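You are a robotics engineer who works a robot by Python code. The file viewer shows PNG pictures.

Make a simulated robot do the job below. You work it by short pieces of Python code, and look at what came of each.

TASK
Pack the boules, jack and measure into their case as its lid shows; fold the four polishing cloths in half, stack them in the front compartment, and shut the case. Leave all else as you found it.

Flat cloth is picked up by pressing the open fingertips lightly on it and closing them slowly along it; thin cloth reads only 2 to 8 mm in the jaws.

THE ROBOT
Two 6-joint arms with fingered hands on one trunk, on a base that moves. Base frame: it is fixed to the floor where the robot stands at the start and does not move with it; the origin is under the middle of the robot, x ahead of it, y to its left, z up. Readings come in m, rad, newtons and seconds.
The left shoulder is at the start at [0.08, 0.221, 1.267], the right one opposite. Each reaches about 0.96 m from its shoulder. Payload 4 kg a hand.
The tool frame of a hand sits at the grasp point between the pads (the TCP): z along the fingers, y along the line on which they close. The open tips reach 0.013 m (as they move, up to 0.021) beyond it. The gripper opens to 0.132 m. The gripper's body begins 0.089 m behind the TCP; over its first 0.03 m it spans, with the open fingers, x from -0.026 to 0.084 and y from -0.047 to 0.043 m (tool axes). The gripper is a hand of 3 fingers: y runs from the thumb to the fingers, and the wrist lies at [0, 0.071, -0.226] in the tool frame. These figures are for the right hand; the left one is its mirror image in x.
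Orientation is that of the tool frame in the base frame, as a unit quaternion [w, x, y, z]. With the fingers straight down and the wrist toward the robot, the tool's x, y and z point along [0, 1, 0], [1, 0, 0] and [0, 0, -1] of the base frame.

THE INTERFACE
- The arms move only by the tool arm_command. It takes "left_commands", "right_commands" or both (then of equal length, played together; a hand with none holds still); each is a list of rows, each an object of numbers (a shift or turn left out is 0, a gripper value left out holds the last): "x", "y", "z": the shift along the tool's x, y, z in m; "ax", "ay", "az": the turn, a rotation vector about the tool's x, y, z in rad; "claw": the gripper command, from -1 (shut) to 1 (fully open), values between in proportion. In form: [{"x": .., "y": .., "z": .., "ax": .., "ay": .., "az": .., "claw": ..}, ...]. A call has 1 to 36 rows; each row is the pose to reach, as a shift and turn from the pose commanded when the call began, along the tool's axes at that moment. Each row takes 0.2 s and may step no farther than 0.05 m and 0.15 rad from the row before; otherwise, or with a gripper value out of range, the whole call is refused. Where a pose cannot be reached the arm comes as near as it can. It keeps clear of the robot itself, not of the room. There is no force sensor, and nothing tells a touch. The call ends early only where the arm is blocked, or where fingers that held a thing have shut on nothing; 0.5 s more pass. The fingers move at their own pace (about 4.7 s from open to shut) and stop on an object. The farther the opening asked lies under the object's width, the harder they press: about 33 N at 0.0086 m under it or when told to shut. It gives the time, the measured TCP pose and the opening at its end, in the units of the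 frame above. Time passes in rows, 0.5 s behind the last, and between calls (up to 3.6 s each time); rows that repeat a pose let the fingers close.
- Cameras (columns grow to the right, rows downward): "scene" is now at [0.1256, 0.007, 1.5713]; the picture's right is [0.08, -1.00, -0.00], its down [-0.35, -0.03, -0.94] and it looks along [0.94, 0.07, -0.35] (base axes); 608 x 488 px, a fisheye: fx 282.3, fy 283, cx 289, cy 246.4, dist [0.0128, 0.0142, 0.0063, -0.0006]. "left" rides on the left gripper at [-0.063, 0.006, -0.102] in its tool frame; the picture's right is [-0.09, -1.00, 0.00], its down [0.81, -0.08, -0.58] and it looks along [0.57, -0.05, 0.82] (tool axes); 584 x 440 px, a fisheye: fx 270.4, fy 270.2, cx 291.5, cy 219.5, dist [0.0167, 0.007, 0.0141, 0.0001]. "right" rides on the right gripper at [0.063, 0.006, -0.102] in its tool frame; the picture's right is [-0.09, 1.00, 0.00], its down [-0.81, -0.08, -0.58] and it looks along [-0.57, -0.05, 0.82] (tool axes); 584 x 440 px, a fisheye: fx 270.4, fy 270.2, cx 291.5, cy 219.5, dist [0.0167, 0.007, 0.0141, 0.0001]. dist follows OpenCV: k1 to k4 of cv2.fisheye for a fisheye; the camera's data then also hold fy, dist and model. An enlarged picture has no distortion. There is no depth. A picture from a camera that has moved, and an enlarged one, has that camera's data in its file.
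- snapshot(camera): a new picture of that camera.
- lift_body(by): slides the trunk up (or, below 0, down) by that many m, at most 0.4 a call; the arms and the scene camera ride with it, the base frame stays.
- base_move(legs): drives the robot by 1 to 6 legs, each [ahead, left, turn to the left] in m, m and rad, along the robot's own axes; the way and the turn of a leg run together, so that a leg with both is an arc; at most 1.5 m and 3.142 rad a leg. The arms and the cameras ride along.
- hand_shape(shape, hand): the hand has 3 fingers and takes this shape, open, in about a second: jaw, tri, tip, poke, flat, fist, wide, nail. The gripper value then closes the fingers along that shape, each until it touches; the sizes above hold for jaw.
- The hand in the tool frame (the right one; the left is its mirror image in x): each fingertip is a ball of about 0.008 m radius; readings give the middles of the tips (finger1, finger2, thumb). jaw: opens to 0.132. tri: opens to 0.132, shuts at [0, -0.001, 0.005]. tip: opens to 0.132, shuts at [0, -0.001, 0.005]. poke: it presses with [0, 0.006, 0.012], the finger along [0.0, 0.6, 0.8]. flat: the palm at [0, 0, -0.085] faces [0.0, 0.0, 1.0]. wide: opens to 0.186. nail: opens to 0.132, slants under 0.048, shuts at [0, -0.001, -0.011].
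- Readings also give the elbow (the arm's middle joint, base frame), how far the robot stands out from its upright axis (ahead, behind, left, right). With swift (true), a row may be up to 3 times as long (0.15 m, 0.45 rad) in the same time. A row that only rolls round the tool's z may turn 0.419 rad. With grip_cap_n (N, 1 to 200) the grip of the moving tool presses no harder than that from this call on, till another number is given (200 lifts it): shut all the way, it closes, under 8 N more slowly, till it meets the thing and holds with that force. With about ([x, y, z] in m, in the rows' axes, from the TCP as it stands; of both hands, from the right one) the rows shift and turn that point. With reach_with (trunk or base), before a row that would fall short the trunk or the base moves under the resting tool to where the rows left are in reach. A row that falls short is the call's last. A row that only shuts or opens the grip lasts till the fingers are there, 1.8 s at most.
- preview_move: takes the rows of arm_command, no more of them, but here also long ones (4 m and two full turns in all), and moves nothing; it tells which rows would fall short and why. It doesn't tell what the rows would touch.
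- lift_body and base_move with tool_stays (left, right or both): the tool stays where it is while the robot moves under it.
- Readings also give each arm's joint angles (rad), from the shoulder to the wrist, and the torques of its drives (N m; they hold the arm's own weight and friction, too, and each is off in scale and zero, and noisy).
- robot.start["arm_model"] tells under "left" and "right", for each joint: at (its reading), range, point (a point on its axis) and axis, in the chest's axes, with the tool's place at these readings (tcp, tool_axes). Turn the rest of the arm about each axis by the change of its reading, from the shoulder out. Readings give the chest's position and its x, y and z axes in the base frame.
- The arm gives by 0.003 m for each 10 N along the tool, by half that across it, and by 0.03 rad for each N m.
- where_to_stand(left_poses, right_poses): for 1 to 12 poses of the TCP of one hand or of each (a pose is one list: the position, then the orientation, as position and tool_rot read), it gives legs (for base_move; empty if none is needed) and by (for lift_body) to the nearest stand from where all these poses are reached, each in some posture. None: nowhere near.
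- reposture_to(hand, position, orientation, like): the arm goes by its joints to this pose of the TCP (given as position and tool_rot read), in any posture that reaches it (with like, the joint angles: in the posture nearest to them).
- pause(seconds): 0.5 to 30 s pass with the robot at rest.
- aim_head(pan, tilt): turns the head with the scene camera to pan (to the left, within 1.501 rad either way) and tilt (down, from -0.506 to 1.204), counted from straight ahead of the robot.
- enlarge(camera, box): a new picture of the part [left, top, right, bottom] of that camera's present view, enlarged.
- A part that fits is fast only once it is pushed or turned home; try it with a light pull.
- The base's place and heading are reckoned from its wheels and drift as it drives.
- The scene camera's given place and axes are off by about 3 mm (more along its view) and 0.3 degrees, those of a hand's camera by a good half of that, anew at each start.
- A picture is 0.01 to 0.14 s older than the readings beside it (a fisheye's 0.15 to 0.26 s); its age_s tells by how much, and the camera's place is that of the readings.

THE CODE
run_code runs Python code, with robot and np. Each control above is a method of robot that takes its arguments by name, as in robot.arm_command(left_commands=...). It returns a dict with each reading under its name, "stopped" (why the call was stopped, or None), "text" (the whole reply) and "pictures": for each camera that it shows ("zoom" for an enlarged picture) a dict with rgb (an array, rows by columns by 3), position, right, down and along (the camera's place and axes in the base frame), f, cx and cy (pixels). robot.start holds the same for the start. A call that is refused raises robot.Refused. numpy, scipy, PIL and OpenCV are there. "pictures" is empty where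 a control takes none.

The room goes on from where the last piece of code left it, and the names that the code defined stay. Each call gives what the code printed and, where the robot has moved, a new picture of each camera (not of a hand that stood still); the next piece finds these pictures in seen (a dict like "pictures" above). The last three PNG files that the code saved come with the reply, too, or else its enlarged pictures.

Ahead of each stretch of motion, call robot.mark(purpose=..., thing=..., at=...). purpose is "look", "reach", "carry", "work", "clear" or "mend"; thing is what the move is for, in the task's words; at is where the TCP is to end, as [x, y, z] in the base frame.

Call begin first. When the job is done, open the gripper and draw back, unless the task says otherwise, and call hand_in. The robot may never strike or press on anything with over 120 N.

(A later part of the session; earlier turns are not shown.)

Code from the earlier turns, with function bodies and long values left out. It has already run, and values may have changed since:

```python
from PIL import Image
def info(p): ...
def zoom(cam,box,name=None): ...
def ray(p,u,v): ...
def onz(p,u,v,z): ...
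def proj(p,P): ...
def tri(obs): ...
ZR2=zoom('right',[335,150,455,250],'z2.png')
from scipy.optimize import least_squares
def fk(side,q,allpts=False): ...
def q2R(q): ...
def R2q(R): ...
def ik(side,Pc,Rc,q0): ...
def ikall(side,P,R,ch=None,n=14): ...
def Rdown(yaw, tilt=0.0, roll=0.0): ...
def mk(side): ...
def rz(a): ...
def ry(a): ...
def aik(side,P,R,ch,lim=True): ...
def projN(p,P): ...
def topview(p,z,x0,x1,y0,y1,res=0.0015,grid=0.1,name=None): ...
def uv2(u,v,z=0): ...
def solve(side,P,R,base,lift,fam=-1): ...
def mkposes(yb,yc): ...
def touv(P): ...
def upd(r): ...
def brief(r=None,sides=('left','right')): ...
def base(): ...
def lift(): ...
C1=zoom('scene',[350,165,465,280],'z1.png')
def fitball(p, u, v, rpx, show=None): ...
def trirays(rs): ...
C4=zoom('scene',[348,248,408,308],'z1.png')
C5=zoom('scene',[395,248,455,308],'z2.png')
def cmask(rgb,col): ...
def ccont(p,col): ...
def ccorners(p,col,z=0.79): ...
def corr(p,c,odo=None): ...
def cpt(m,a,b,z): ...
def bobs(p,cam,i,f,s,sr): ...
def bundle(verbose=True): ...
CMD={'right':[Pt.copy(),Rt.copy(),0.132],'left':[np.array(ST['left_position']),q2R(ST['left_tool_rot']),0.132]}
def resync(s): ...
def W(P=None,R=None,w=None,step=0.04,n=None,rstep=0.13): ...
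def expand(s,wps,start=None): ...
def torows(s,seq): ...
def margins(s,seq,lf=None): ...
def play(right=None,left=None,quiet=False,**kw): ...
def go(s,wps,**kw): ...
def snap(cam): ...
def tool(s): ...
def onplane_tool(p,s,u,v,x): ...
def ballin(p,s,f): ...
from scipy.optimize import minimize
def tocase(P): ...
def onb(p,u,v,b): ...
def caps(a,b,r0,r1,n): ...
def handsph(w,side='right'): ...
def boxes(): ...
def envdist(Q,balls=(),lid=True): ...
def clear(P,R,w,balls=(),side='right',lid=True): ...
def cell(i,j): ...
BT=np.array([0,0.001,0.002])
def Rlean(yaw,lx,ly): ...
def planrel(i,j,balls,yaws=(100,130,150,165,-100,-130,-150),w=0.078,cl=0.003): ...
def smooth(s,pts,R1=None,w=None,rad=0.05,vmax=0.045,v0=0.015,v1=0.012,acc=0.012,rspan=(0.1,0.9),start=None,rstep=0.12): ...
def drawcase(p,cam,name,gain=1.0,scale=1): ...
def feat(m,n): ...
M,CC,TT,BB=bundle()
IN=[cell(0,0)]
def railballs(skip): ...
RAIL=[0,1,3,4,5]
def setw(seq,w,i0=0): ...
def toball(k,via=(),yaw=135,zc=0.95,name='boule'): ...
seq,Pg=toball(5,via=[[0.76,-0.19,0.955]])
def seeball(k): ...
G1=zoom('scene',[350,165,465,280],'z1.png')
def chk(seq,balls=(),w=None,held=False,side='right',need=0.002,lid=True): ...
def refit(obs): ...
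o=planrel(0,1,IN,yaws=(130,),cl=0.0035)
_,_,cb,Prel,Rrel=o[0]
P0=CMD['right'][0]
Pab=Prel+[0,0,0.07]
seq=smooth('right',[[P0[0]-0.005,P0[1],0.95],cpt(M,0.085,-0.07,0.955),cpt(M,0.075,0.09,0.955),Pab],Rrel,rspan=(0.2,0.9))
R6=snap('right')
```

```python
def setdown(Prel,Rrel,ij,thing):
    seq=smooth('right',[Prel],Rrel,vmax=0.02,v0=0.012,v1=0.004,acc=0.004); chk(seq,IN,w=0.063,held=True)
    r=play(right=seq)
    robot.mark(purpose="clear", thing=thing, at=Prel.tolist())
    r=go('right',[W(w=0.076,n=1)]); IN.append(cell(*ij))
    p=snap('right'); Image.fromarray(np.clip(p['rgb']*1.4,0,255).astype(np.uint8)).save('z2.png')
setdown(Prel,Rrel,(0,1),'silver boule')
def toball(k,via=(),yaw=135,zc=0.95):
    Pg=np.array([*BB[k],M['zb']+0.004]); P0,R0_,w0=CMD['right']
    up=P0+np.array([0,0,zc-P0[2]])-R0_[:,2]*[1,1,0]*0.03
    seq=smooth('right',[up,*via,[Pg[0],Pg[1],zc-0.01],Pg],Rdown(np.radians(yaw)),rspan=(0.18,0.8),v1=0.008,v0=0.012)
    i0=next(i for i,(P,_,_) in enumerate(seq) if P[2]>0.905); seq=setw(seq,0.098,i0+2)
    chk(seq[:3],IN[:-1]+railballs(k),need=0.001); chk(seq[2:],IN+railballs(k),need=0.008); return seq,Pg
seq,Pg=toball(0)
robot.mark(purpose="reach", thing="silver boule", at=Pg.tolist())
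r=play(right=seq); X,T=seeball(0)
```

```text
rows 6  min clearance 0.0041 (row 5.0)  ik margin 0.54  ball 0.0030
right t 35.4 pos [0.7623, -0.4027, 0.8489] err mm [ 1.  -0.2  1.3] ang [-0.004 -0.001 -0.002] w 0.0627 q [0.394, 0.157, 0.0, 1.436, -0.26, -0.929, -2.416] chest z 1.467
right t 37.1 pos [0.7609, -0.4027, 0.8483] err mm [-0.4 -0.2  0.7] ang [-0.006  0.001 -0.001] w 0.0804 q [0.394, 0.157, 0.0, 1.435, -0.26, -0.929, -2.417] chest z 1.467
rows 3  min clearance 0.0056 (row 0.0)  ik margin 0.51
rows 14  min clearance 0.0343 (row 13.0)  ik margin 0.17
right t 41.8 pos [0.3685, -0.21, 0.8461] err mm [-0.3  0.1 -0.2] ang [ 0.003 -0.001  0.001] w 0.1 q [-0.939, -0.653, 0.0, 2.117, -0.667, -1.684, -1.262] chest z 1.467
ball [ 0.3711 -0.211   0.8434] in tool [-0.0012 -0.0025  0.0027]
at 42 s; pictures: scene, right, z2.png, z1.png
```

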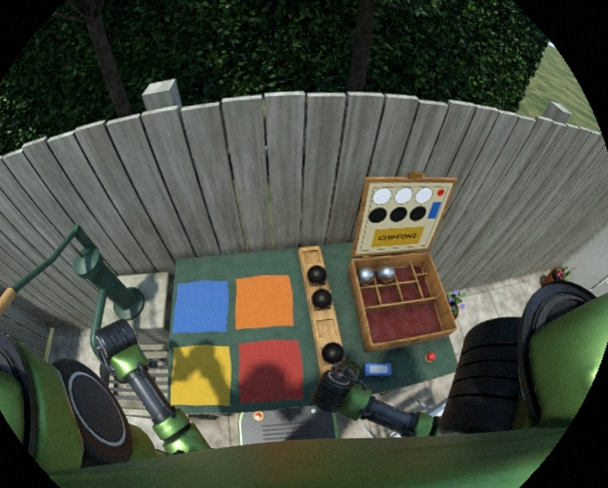

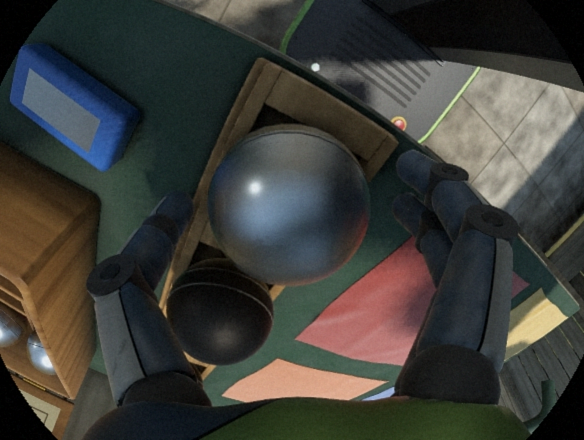

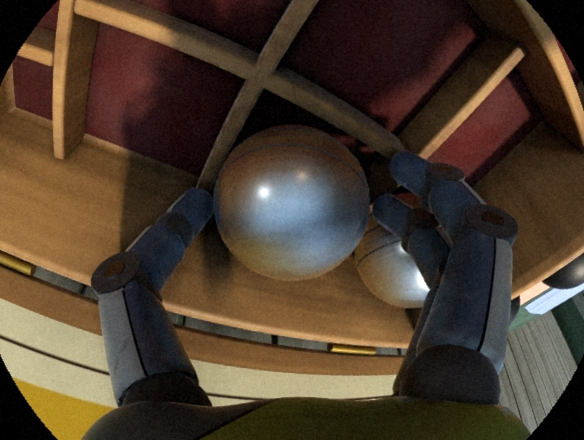

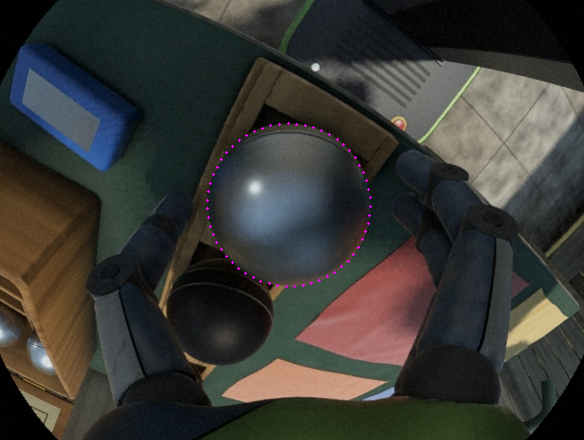

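```python
S9=snap('scene'); R9=snap('right'); J1=zoom('scene',[345,245,465,365]); drawcase(J1,'s','z1.png'); J2=zoom('scene',[355,340,445,390]); JR=zoom('right',[0,30,150,180])
def grab(k,X,thing):
    P,R=tool('right'); d=(X-(P+R@np.array([0,0.0005,0.003])))*[1,1,0]; Pn=CMD['right'][0]+d
    robot.mark(purpose="reach", thing=thing, at=Pn.tolist())
    r=go('right',([W(Pn,w=0.0,n=1)] if np.linalg.norm(d)>0.0015 else [])+[W(w=0.0,n=1)]); RAIL.remove(k)
    assert 0.06<r['right_grip_width']<0.066, r['right_grip_width']
def carry(Prel,Rrel,thing,via=(),zc=0.955):
    P0=CMD['right'][0]; Pab=Prel+[0,0,0.075]
    seq=smooth('right',[[P0[0],P0[1],zc],*via,[Pab[0],Pab[1],zc+0.003],Pab],Rrel,rspan=(0.15,0.9))
    chk(seq[1:],IN+railballs(-1),w=0.063,held=True,need=0.012)
    robot.mark(purpose="carry", thing=thing, at=Prel.tolist())
    r=play(right=seq); assert 0.06<r['right_grip_width']<0.066
    p=snap('right'); drawcase(p,'r','z3.png',1.5,1.5); return p
o=planrel(0,2,IN,yaws=(130,),cl=0.004,w=0.08); _,_,cb,Prel,Rrel=o[0]
grab(0,X,'silver boule'); R6=carry(Prel,Rrel,'silver boule',zc=0.95)
```

```text
(0, 2) cost 0.50 off cm [0.38 0.3  0.3 ] yaw,lx,ly [134.  11.  -8.]
right t 42.8 pos [0.372, -0.2114, 0.8459] err mm [ 0.2  0.1 -0.4] ang [ 0.003 -0.001  0.001] w 0.0806 q [-0.913, -0.653, 0.0, 2.115, -0.67, -1.669, -1.283] chest z 1.467
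Traceback (most recent call last):
  File "code36", line 15, in <module>
    grab(0,X,'silver boule'); R6=carry(Prel,Rrel,'silver boule',zc=0.95)
    ~~~~^^^^^^^^^^^^^^^^^^^^
  File "code36", line 6, in grab
    assert 0.06<r['right_grip_width']<0.066, r['right_grip_width']
           ^^^^^^^^^^^^^^^^^^^^^^^^^^^^^^^^
AssertionError: 0.0806
at 43 s; pictures: scene, right, z1.png
```

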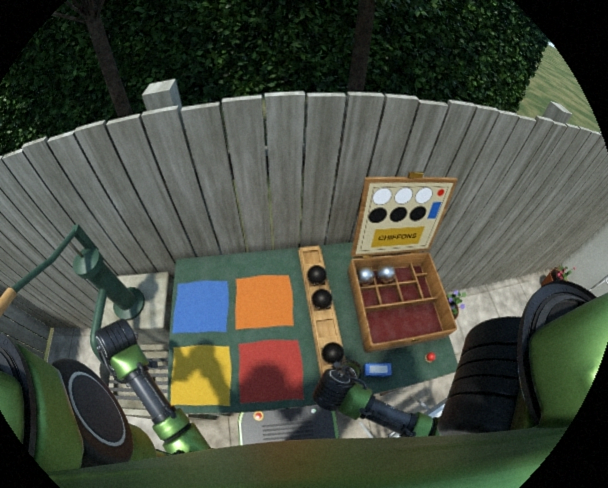

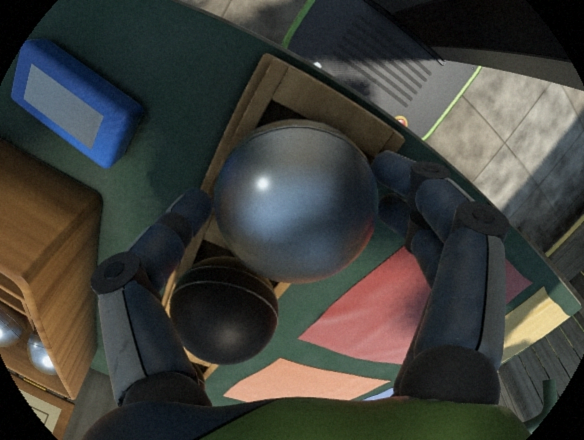

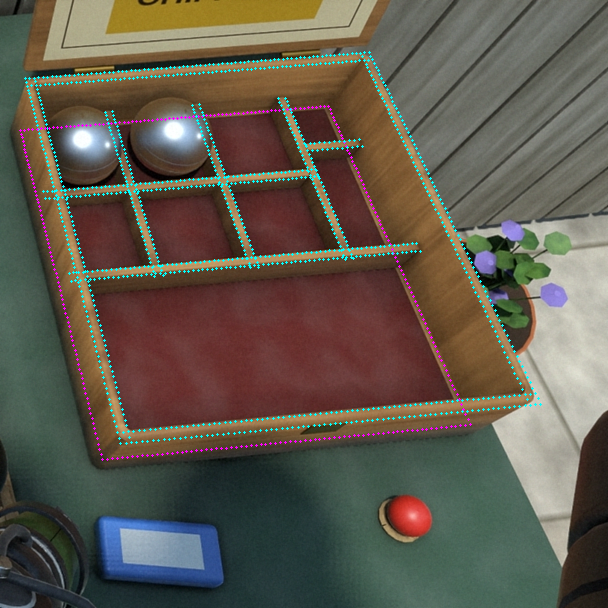

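```python
r=go('right',[W(w=0.0,n=2)]); assert 0.06<r['right_grip_width']<0.066
def grab(k,X,thing):
    P,R=tool('right'); d=(X-(P+R@np.array([0,0.0005,0.003])))*[1,1,0]; Pn=CMD['right'][0]+d
    robot.mark(purpose="reach", thing=thing, at=Pn.tolist())
    r=go('right',([W(Pn,n=1)] if np.linalg.norm(d)>0.0015 else [])+[W(w=0.0,n=1)]); RAIL.remove(k)
    assert 0.06<r['right_grip_width']<0.066, r['right_grip_width']
print(RAIL)
if 0 in RAIL: RAIL.remove(0)
R6=carry(Prel,Rrel,'silver boule',zc=0.95)
```

```text
right t 44.8 pos [0.3717, -0.2113, 0.8451] err mm [-0.1  0.2 -1.2] ang [ 0.004 -0.     0.001] w 0.0623 q [-0.918, -0.651, 0.0, 2.114, -0.67, -1.67, -1.278] chest z 1.4669
[1, 3, 4]
rows 14  min clearance 0.0273 (row 13.0)  ik margin 0.14  ball 0.0181
right t 48.3 pos [0.7732, -0.4878, 0.9226] err mm [ 0.5 -0.8  0. ] ang [-0.005  0.004 -0.002] w 0.0623 q [0.578, 0.265, 0.0, 1.506, -0.07, -1.08, -2.672] chest z 1.4669
at 48 s; pictures: scene, right, z3.png
```

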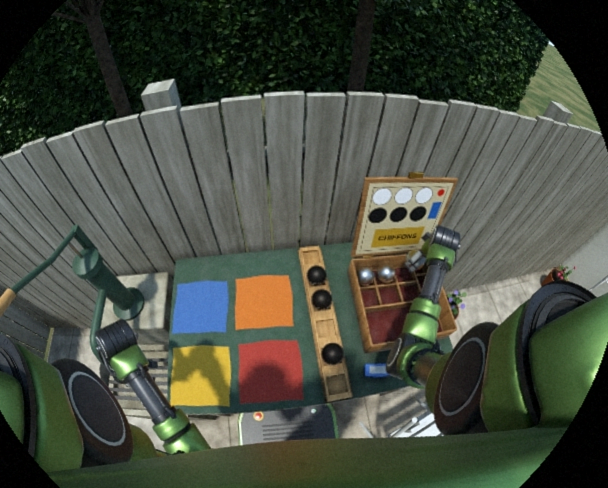

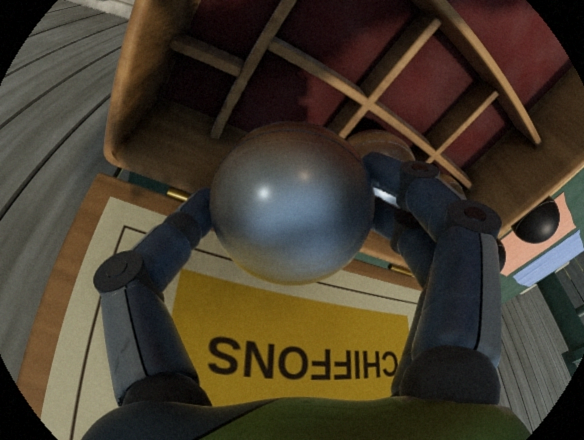

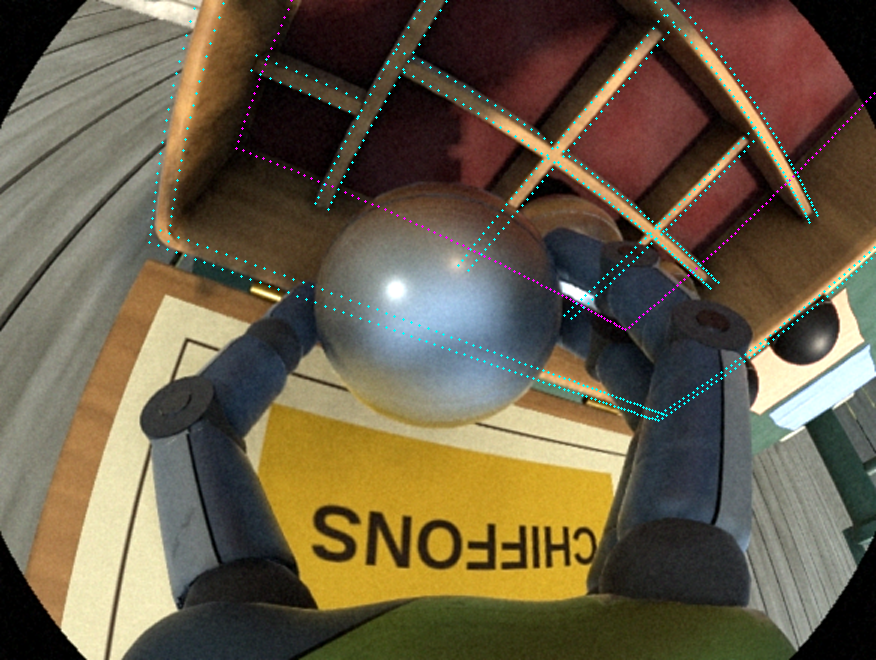

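```python
def held(p):
    f=fitball(p,296,202,80); X,T=ballin(p,'right',f); print('held',T); return T
T=held(R6); Prel2=Prel+(Rrel@(BT-T))*[0.6,0.6,0]
setdown(Prel2,Rrel,(0,2),'silver boule')
seq,Pg=toball(4,via=[cpt(M,0.10,0.0,0.955)])
robot.mark(purpose="reach", thing="black boule", at=Pg.tolist())
r=play(right=seq); X,T=seeball(4)
```

```text
held [-0.     -0.001   0.0017]
rows 6  min clearance 0.0040 (row 5.0)  ik margin 0.33  ball 0.0019
right t 49.9 pos [0.7724, -0.4863, 0.849] err mm [ 0.5 -0.2  1.4] ang [ 0.001 -0.001 -0.001] w 0.0621 q [0.578, 0.262, 0.0, 1.293, -0.079, -0.857, -2.651] chest z 1.467
right t 51.6 pos [0.7733, -0.4861, 0.8489] err mm [ 1.4 -0.   1.3] ang [-0.001 -0.001 -0.   ] w 0.0779 q [0.576, 0.265, 0.0, 1.29, -0.08, -0.857, -2.648] chest z 1.467
rows 3  min clearance 0.0065 (row 0.0)  ik margin 0.33
rows 13  min clearance 0.0214 (row 12.0)  ik margin 0.33
right t 55.6 pos [0.7437, -0.1421, 0.8468] err mm [0.2 0.9 0.5] ang [0.004 0.002 0.001] w 0.0982 q [-0.255, 0.267, 0.0, 1.292, -0.668, -1.323, -1.854] chest z 1.467
ball [ 0.7447 -0.1415  0.8433] in tool [-0.0012 -0.0003  0.0035]
at 56 s; pictures: scene, right, z2.png, z1.png
```

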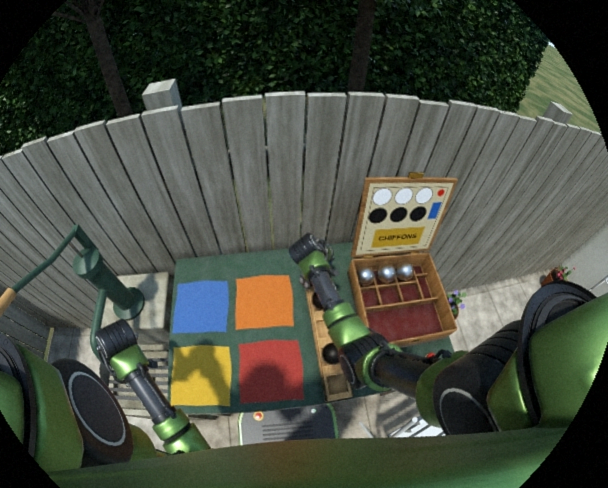

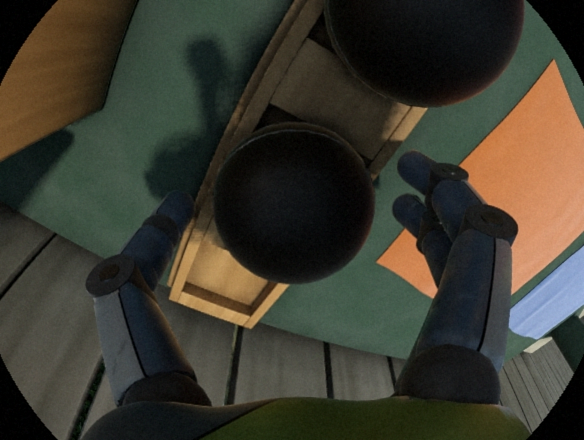

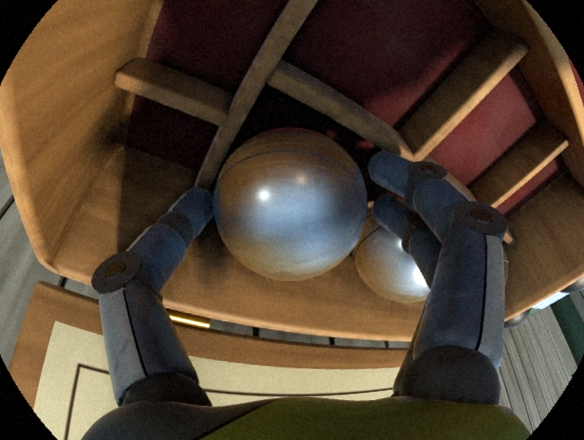

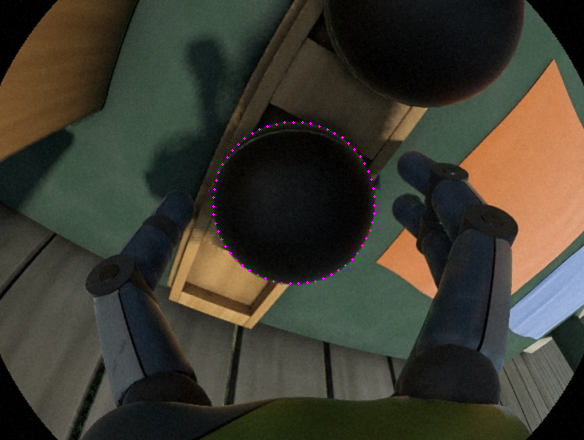

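```python
o=planrel(1,0,IN,yaws=(150,),cl=0.0035,w=0.08); _,_,cb,Prel,Rrel=o[0]
grab(4,X,'black boule'); R6=carry(Prel,Rrel,'black boule'); T=held(R6)
```

```text
(1, 0) cost 1.43 off cm [-0.06  0.87  0.92] yaw,lx,ly [155.  16.   4.]
right t 58.4 pos [0.7436, -0.1433, 0.8456] err mm [ 0.1 -0.3 -0.7] ang [0.004 0.002 0.001] w 0.0628 q [-0.255, 0.265, 0.0, 1.292, -0.67, -1.321, -1.854] chest z 1.4669
rows 8  min clearance 0.0386 (row 2.5)  ik margin 0.14  ball 0.0258
right t 60.9 pos [0.671, -0.3361, 0.9291] err mm [ 0.3 -0.3  0.5] ang [-0.003  0.003  0.001] w 0.0629 q [0.389, 0.009, 0.0, 1.869, 0.08, -1.333, -2.854] chest z 1.4669
held [-0.0021  0.0016  0.0024]
at 61 s; pictures: scene, right, z3.png
```

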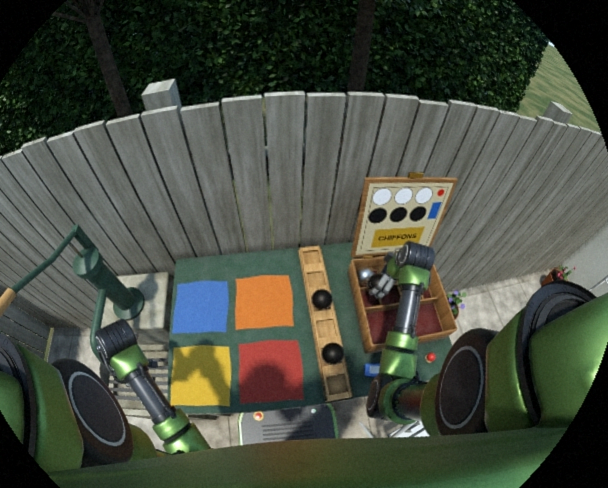

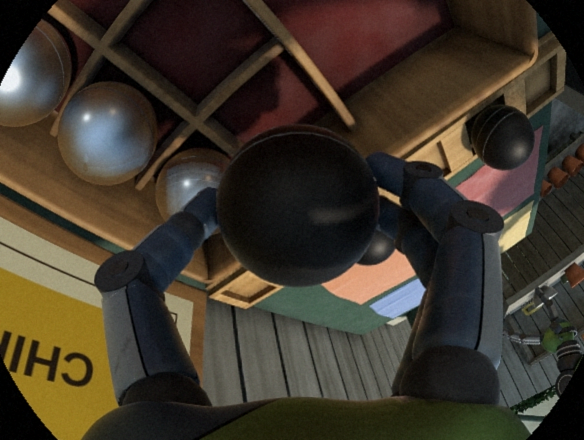

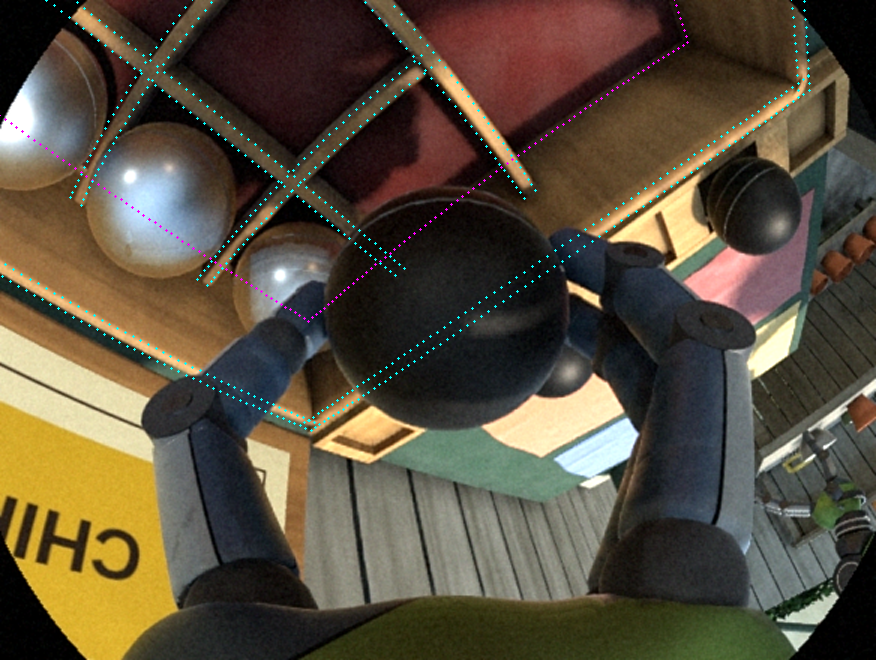

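```python
setdown(Prel,Rrel,(1,0),'black boule')
seq,Pg=toball(3)
robot.mark(purpose="reach", thing="black boule", at=Pg.tolist())
r=play(right=seq); X,T=seeball(3)
```

```text
rows 6  min clearance 0.0019 (row 5.0)  ik margin 0.12  ball 0.0015
Traceback (most recent call last):
  File "code40", line 1, in <module>
    setdown(Prel,Rrel,(1,0),'black boule')
    ~~~~~~~^^^^^^^^^^^^^^^^^^^^^^^^^^^^^^^
  File "code35", line 2, in setdown
    seq=smooth('right',[Prel],Rrel,vmax=0.02,v0=0.012,v1=0.004,acc=0.004); chk(seq,IN,w=0.063,held=True)
                                                                           ~~~^^^^^^^^^^^^^^^^^^^^^^^^^^
  File "code33", line 8, in chk
    print(s); assert min(cl)>=need and mg>0.02 and b>0, 'path check failed'
                     ^^^^^^^^^^^^^^^^^^^^^^^^^^^^^^^^^
AssertionError: path check failed
at 61 s; pictures: none, as the robot has not moved
```

```python
setdown(Prel+[0,0,0.001],Rrel,(1,0),'black boule')
seq,Pg=toball(3)
robot.mark(purpose="reach", thing="black boule", at=Pg.tolist())
r=play(right=seq); X,T=seeball(3)
```

```text
rows 6  min clearance 0.0029 (row 5.0)  ik margin 0.12  ball 0.0021
right t 62.5 pos [0.6712, -0.3367, 0.8578] err mm [ 0.5 -0.9  3.2] ang [-0.006  0.003  0.002] w 0.0628 q [0.391, -0.005, 0.0, 1.676, 0.086, -1.129, -2.873] chest z 1.4671
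right t 63.8 pos [0.6706, -0.336, 0.8565] err mm [-0.1 -0.2  1.9] ang [ 0.004 -0.     0.   ] w 0.0762 q [0.389, -0.01, 0.0, 1.676, 0.087, -1.117, -2.873] chest z 1.467
rows 3  min clearance 0.0067 (row 0.0)  ik margin 0.12
rows 8  min clearance 0.0401 (row 2.0)  ik margin 0.19
right t 66.8 pos [0.6508, -0.1599, 0.8467] err mm [-0.2  0.1  0.4] ang [0.001 0.003 0.001] w 0.0975 q [-0.309, 0.012, 0.0, 1.611, -0.67, -1.41, -1.854] chest z 1.467
ball [ 0.6514 -0.1588  0.8431] in tool [-0.0012  0.0004  0.0036]
at 67 s; pictures: scene, right, z2.png, z1.png
```

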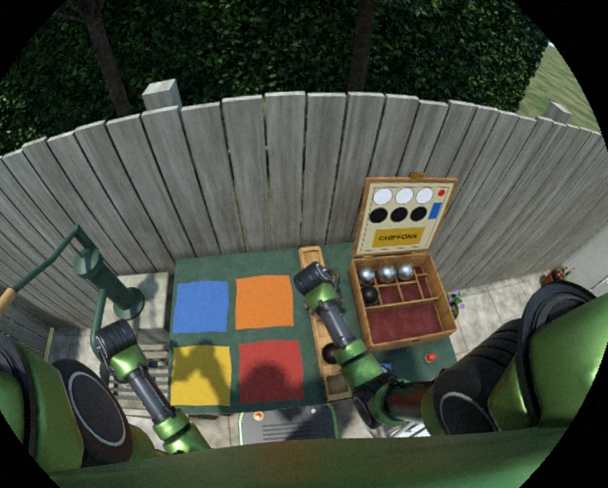

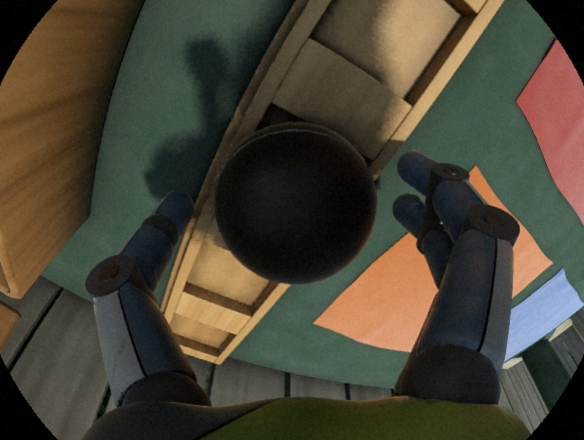

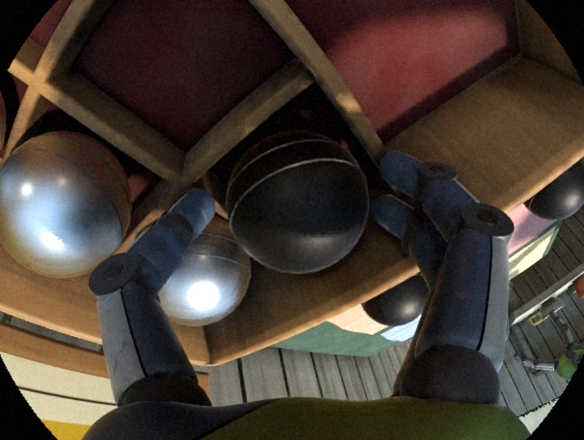

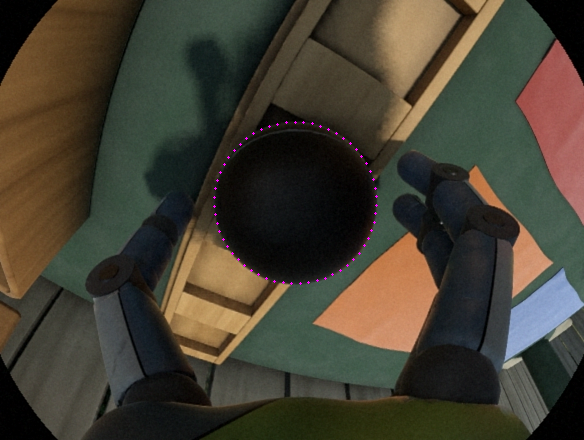

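```python
o=planrel(1,1,IN,yaws=(140,),cl=0.0045,w=0.08); _,_,cb,Prel,Rrel=o[0]
chk([(Prel+[0,0,0.01],Rrel,0.063),(Prel,Rrel,0.063)],IN,held=True)
grab(3,X,'black boule'); R6=carry(Prel,Rrel,'black boule'); T=held(R6)
```

```text
(1, 1) cost 0.80 off cm [ 0.13 -0.13  0.67] yaw,lx,ly [145.  -6.  14.]
rows 2  min clearance 0.0033 (row 1.0)  ik margin 0.30  ball 0.0015
right t 69.3 pos [0.6516, -0.1605, 0.8457] err mm [ 0.6 -0.5 -0.6] ang [0.003 0.003 0.001] w 0.0628 q [-0.307, 0.014, 0.0, 1.607, -0.67, -1.407, -1.852] chest z 1.4669
rows 9  min clearance 0.0533 (row 8.0)  ik margin 0.21  ball 0.0312
right t 71.9 pos [0.6802, -0.4102, 0.9264] err mm [ 0.6 -0.6  0.2] ang [-0.002  0.001  0.   ] w 0.0629 q [0.305, 0.134, 0.0, 1.707, -0.415, -1.419, -2.779] chest z 1.4669
held [-0.0028  0.0003  0.0038]
at 72 s; pictures: scene, right, z3.png
```

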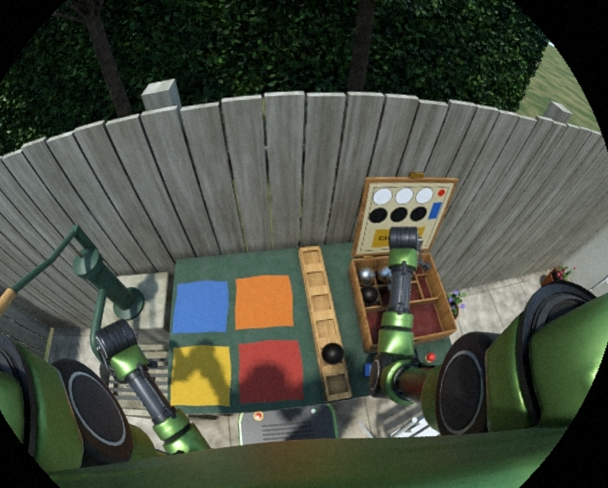

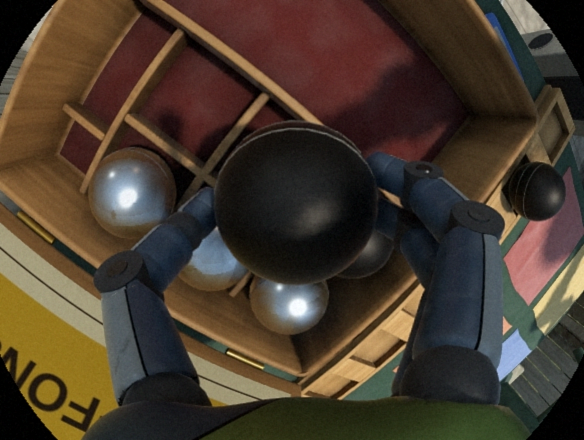

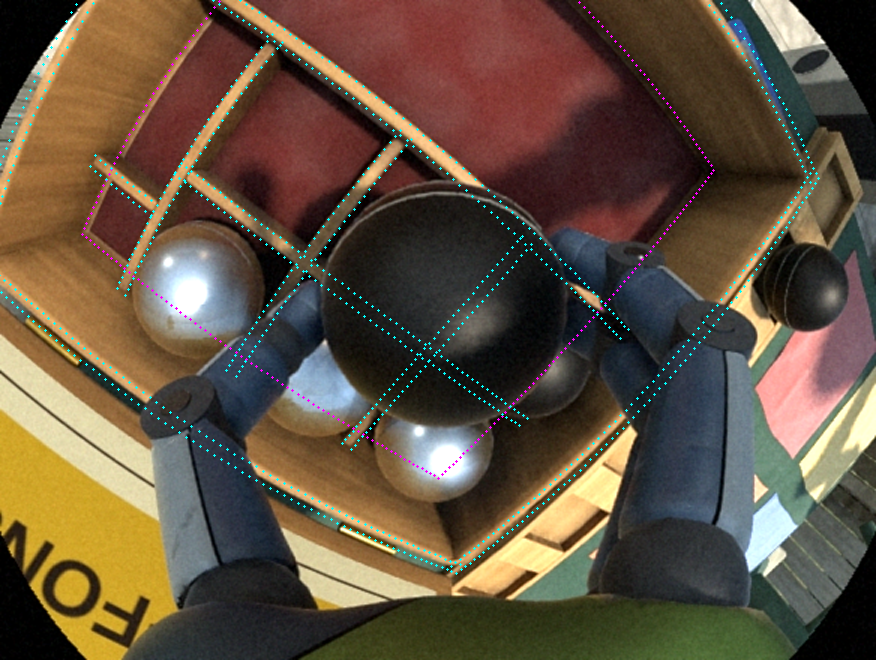

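```python
setdown(Prel,Rrel,(1,1),'black boule')
seq,Pg=toball(1)
robot.mark(purpose="reach", thing="black boule", at=Pg.tolist())
r=play(right=seq); X,T=seeball(1)
```

```text
rows 6  min clearance 0.0033 (row 5.0)  ik margin 0.24  ball 0.0015
right t 73.5 pos [0.6799, -0.4104, 0.8535] err mm [ 0.3 -0.8  2.3] ang [-0.002  0.001  0.002] w 0.0628 q [0.305, 0.126, 0.0, 1.504, -0.438, -1.227, -2.688] chest z 1.467
right t 75.5 pos [0.6807, -0.4101, 0.853] err mm [ 1.1 -0.5  1.8] ang [ 0.003 -0.001  0.001] w 0.0779 q [0.305, 0.127, 0.0, 1.501, -0.44, -1.222, -2.684] chest z 1.467
rows 3  min clearance 0.0118 (row 0.0)  ik margin 0.23
rows 11  min clearance 0.0418 (row 4.5)  ik margin 0.23
right t 79.6 pos [0.4639, -0.1936, 0.8462] err mm [ 0.3  0.2 -0.1] ang [-0.001  0.002  0.001] w 0.0979 q [-0.562, -0.454, 0.0, 2.014, -0.698, -1.522, -1.616] chest z 1.467
ball [ 0.4644 -0.1936  0.8423] in tool [-0.0004 -0.0004  0.0039]
at 80 s; pictures: scene, right, z2.png, z1.png
```

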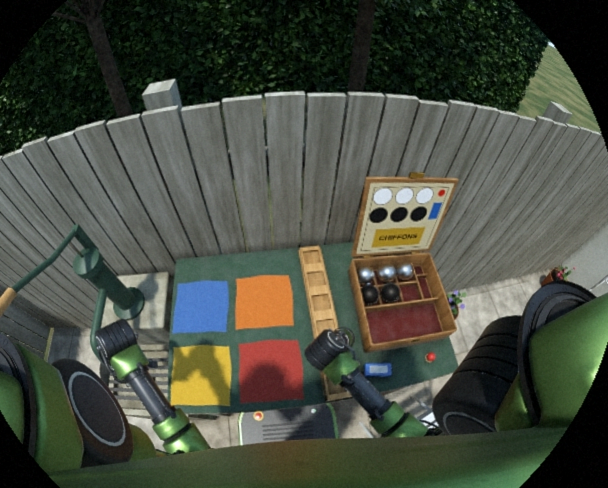

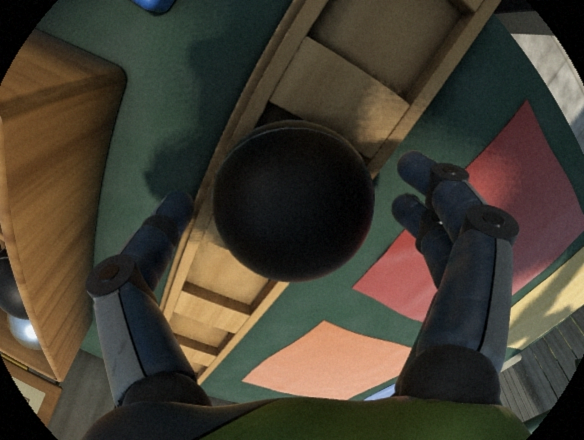

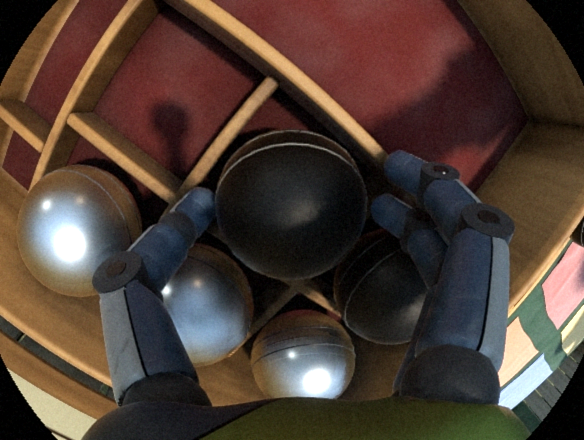

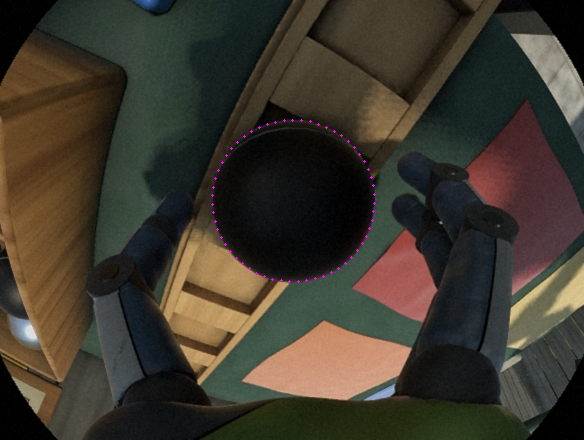

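```python
J3=zoom('scene',[358,352,398,388]); J4=zoom('scene',[415,342,447,374])
o=planrel(1,2,IN,yaws=(140,100),cl=0.0045,w=0.08); _,_,cb,Prel,Rrel=o[0]
chk([(Prel+[0,0,0.01],Rrel,0.063),(Prel,Rrel,0.063)],IN,held=True)
grab(1,X,'black boule'); R6=carry(Prel,Rrel,'black boule'); T=held(R6)
Image.fromarray(J3['rgb']).save('z1.png'); Image.fromarray(J4['rgb']).save('z2.png')
```

```text
(1, 2) cost 0.80 off cm [ 0.03 -0.18  0.69] yaw,lx,ly [143.  -5.  14.]
(1, 2) cost 1.00 off cm [0.   0.71 0.69] yaw,lx,ly [98. 11.  2.]
rows 2  min clearance 0.0036 (row 1.0)  ik margin 0.16  ball 0.0025
right t 81.7 pos [0.4643, -0.1938, 0.8453] err mm [ 0.7 -0.  -1. ] ang [0.002 0.001 0.001] w 0.0628 q [-0.564, -0.454, 0.0, 2.012, -0.7, -1.52, -1.614] chest z 1.4669
rows 12  min clearance 0.0527 (row 11.0)  ik margin 0.08  ball 0.0307
right t 85.4 pos [0.6927, -0.4933, 0.9261] err mm [ 0.3 -0.3 -0.3] ang [-0.001 -0.004  0.004] w 0.0628 q [0.487, 0.22, 0.0, 1.599, -0.337, -1.335, -2.902] chest z 1.4669
held [-0.0031  0.0013  0.004 ]
at 85 s; pictures: scene, right, z3.png, z1.png, z2.png
```

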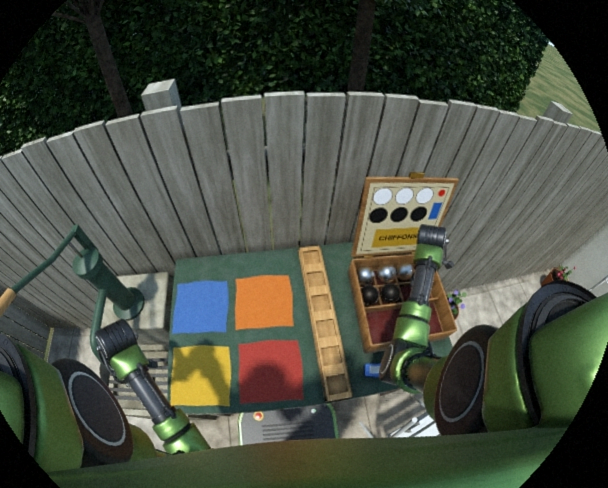

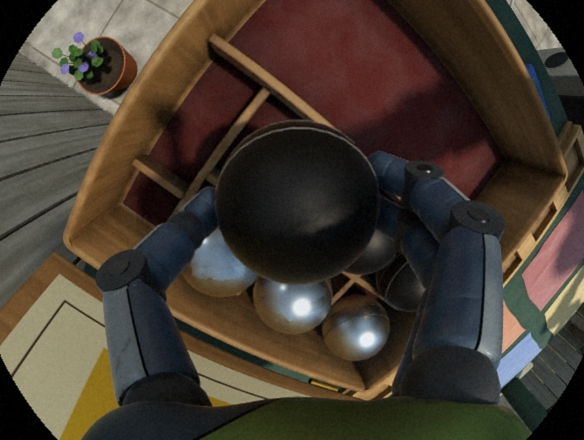

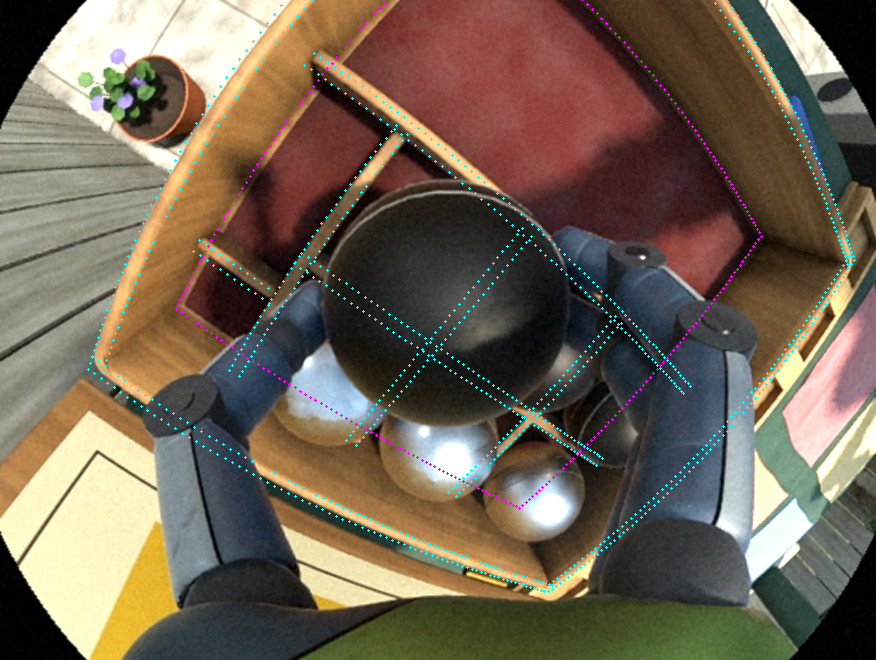

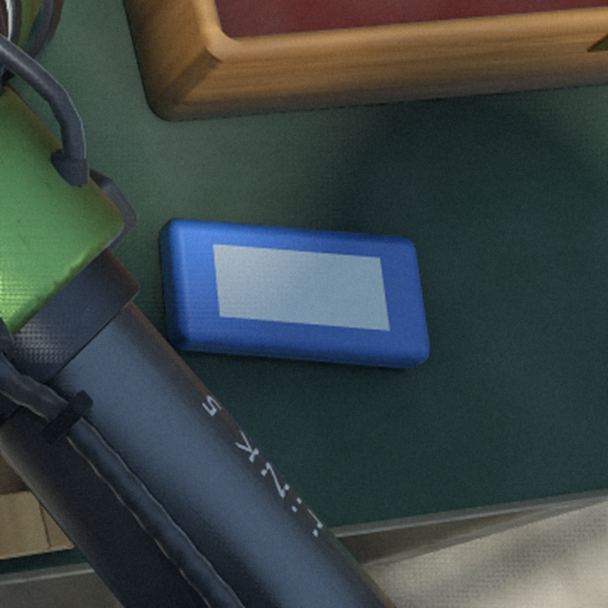

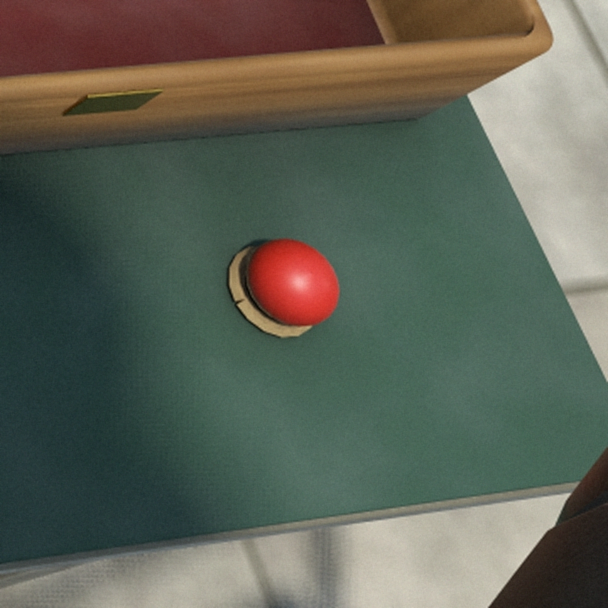

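```python
setdown(Prel,Rrel,(1,2),'black boule')
Image.fromarray(np.clip(JR['rgb']*1.4,0,255).astype(np.uint8)).save('z1.png')
fj=fitball(corr(J4,CC['s']),293,282,45); print(fj)
for z in(0.815,0.82): 
    o,d,a=fj; L=(z-o[2])/d[2]; print(o+d*L,L*np.sin(a))
f2=fitball(corr(ZR2,CC['r'],[0.0009,0.001,-0.0004]),184,250,24); print(trirays([fj,f2]))
j3=corr(J3,CC['s'])
for z in(0.815,0.82,0.825): print(z,[onz(j3,u,v,z)[:2] for u,v in[(213,244),(380,257),(390,330),(219,317)]])
```

```text
rows 6  min clearance 0.0036 (row 5.0)  ik margin 0.11  ball 0.0025
right t 87.0 pos [0.6924, -0.4931, 0.8535] err mm [ 0.  -0.1  2.1] ang [-0.002 -0.002  0.004] w 0.0628 q [0.487, 0.215, 0.0, 1.393, -0.363, -1.141, -2.827] chest z 1.467
right t 89.0 pos [0.6919, -0.4923, 0.8531] err mm [-0.5  0.7  1.7] ang [-0.002 -0.002  0.004] w 0.0784 q [0.485, 0.215, 0.0, 1.389, -0.365, -1.138, -2.824] chest z 1.467
(array([ 0.2439, -0.0692,  1.7172]), array([ 0.1982, -0.4558, -0.8677]), np.float64(0.014245993225014757))
[ 0.45   -0.5431  0.815 ] 0.014810646959441566
[ 0.4489 -0.5405  0.82  ] 0.014728562202216848
(array([ 0.4526, -0.5476,  0.8046]), [0.0009, 0.0009], [0.015, 0.0159])
0.815 [array([ 0.4296, -0.3188]), array([ 0.4283, -0.3794]), array([ 0.404 , -0.3788]), array([ 0.4051, -0.3178])]
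0.82 [array([ 0.4285, -0.3174]), array([ 0.4273, -0.3776]), array([ 0.4031, -0.3771]), array([ 0.4042, -0.3165])]
0.825 [array([ 0.4275, -0.316 ]), array([ 0.4263, -0.3759]), array([ 0.4022, -0.3754]), array([ 0.4033, -0.3151])]
at 89 s; pictures: scene, right, z2.png, z1.png
```

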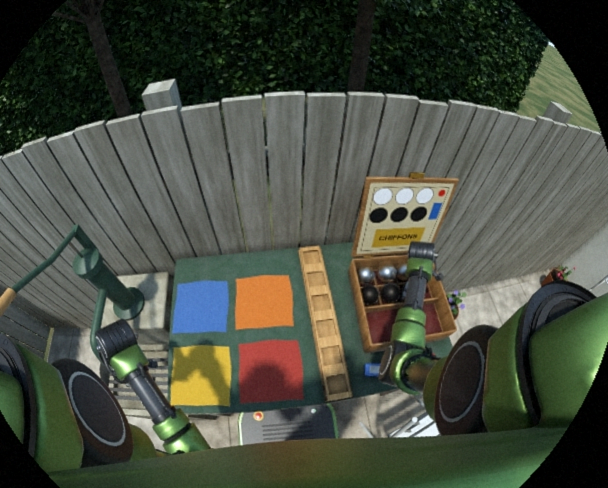

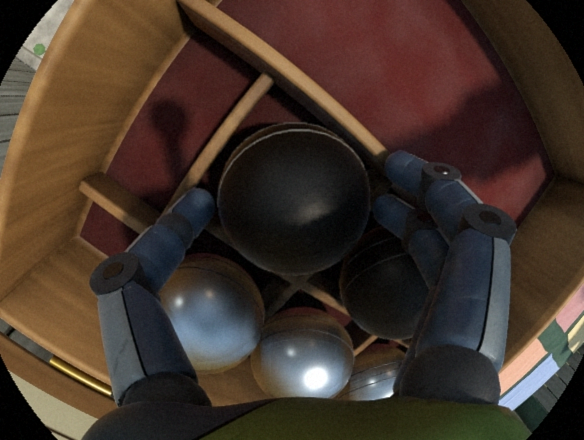

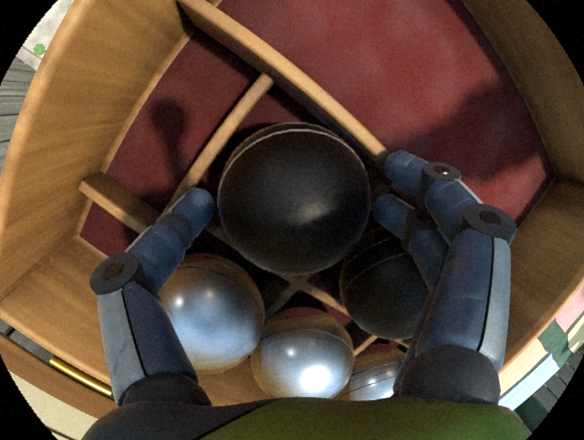

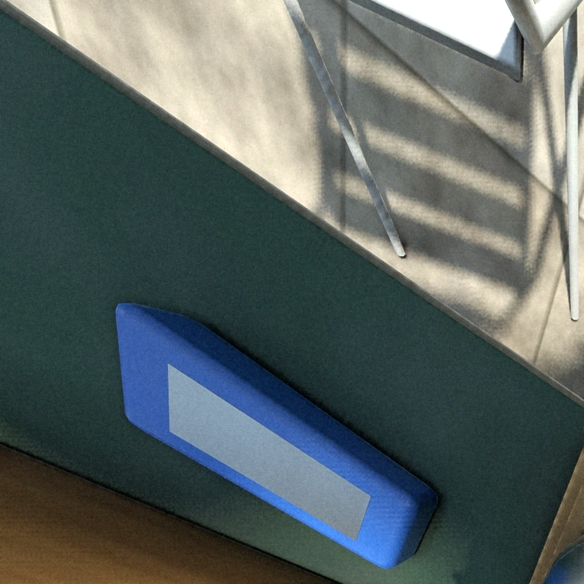

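```python
jr=corr(JR,CC['r'])
LB=[tri([(j3,*a),(jr,*b)]) for a,b in[((213,244),(358,540)),((380,257),(169,432)),((390,330),(168,363)),((219,317),(371,496))]]
for l in LB: print(l)
LB=np.array([l[0] for l in LB]); MC=LB.mean(0); d=(LB[0]-LB[1])+(LB[3]-LB[2]); MYAW=np.arctan2(d[1],d[0]); print(MC,np.degrees(MYAW))
topview(jr,MC[2]-0.002,MC[0]-0.05,MC[0]+0.05,MC[1]-0.07,MC[1]+0.07,res=0.0002,grid=0.01,name='z1.png')
topview(j3,MC[2]-0.002,MC[0]-0.05,MC[0]+0.05,MC[1]-0.07,MC[1]+0.07,res=0.0002,grid=0.01,name='z2.png')
```

```text
(array([ 0.429 , -0.3175,  0.8184]), [0.0004, 0.0004])
(array([ 0.4274, -0.3773,  0.8203]), [0.0003, 0.0003])
(array([ 0.4033, -0.377 ,  0.8197]), [0.0003, 0.0003])
(array([ 0.404 , -0.316 ,  0.8211]), [0.0002, 0.0002])
[ 0.4159 -0.3469  0.8199] 88.93509247060543
at 89 s; pictures: z1.png, z2.png
```

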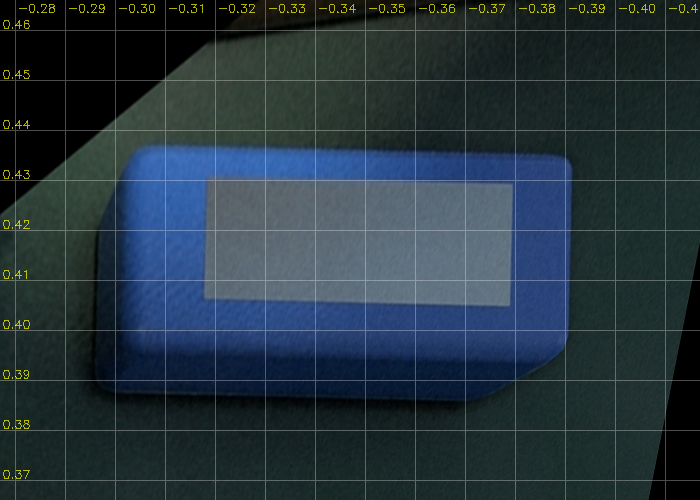

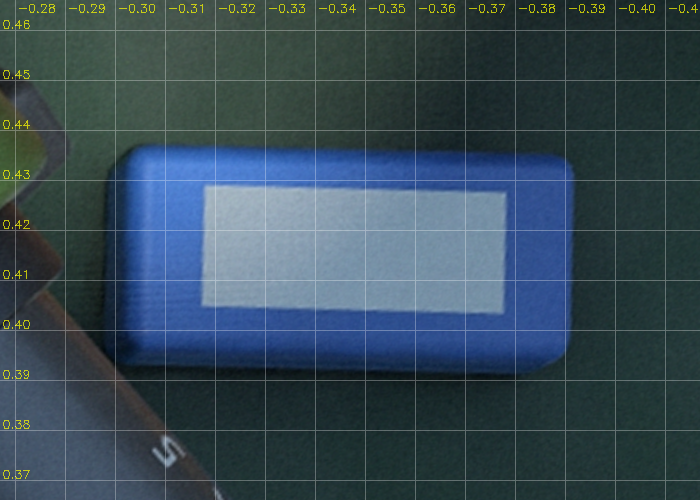

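```python
RJ=0.015; JT=np.array([0,0.0015,0.005])
def planjack(yaws,w=0.036,cl=0.003,ikm=0.1):
    c=np.array([(M['aj']-M['t']/2)/2,(3*M['p']+M['W'])/2,M['zf']+RJ]); out=[]
    for y0 in yaws:
      for l0 in((0,0),(-0.4,-0.4)):
        def un(x):
            cb=c+x[:3]*0.01; R=Rlean(*x[3:]); return cb,cpt(M,*cb)-R@JT,R
        def cost(x): return (x[0]**2+x[1]**2)*0.3+x[2]+1.0*(x[4]**2+x[5]**2)
        def con(x):
            cb,P,R=un(x)
            return np.r_[(clear(P,R,w,IN)-cl)*100,(envdist(cb[None],IN)-RJ-0.0015)*100,max(solve('right',P,R,base(),lift())[1],-1)-ikm,max(solve('right',P+[0,0,0.07],R,base(),lift())[1],-1)-ikm+0.04,x[2]-0.3]
        s=minimize(cost,[0.5,-0.5,5,np.radians(y0),*l0],method='SLSQP',constraints=dict(type='ineq',fun=con),options=dict(maxiter=60),bounds=[(-1.2,1.2),(-1.2,1.2),(0,9),(None,None),(-.9,.9),(-.9,.9)])
        if con(s.x).min()>-0.02: out.append((s.fun,s.x,*un(s.x)))
    out.sort(key=lambda a:a[0])
    for o in out[:8]: print('cost %.2f'%o[0],'off cm',np.round(o[1][:3],2),'yaw,lx,ly',np.round(np.degrees(o[1][3:]),0),np.round(solve('right',o[3],o[4],base(),lift())[0],2))
    return out
oj=planjack((55,100,143,-170,-127,-80))
```

```text
cost 3.36 off cm [ 1.2  -0.27  2.75] yaw,lx,ly [-202.   -6.  -22.] [ 0.68  0.2   0.    1.27  0.4  -0.42  2.74]
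cost 3.36 off cm [ 1.2  -0.27  2.75] yaw,lx,ly [-202.   -6.  -22.] [ 0.68  0.2   0.    1.27  0.4  -0.42  2.74]
cost 3.47 off cm [ 1.2  -0.11  2.85] yaw,lx,ly [-2.2496e+10 -3.0000e+00 -2.4000e+01] [ 0.73  0.21  0.    1.24  0.8  -0.49  2.27]
cost 3.86 off cm [ 1.2  -0.22  2.99] yaw,lx,ly [ 30.  -9. -36.] [ 0.58  0.31  0.    1.2  -0.45 -1.34 -0.73]
cost 3.98 off cm [0.82 0.49 3.32] yaw,lx,ly [157. -25. -25.] [ 0.55  0.15  0.    1.25 -0.93 -0.17 -2.41]
cost 3.98 off cm [0.82 0.49 3.32] yaw,lx,ly [157. -25. -25.] [ 0.55  0.15  0.    1.25 -0.93 -0.17 -2.41]
cost 4.05 off cm [ 1.2  -1.14  2.83] yaw,lx,ly [-139.  -21.  -29.] [ 0.71  0.18  0.    1.27  0.92 -0.84  1.22]
cost 5.61 off cm [ 0.4  -1.08  4.8 ] yaw,lx,ly [-116.  -26.  -26.] [ 0.65  0.24  0.    1.31  0.59 -1.09  1.15]
at 89 s; pictures: none, as the robot has not moved
```

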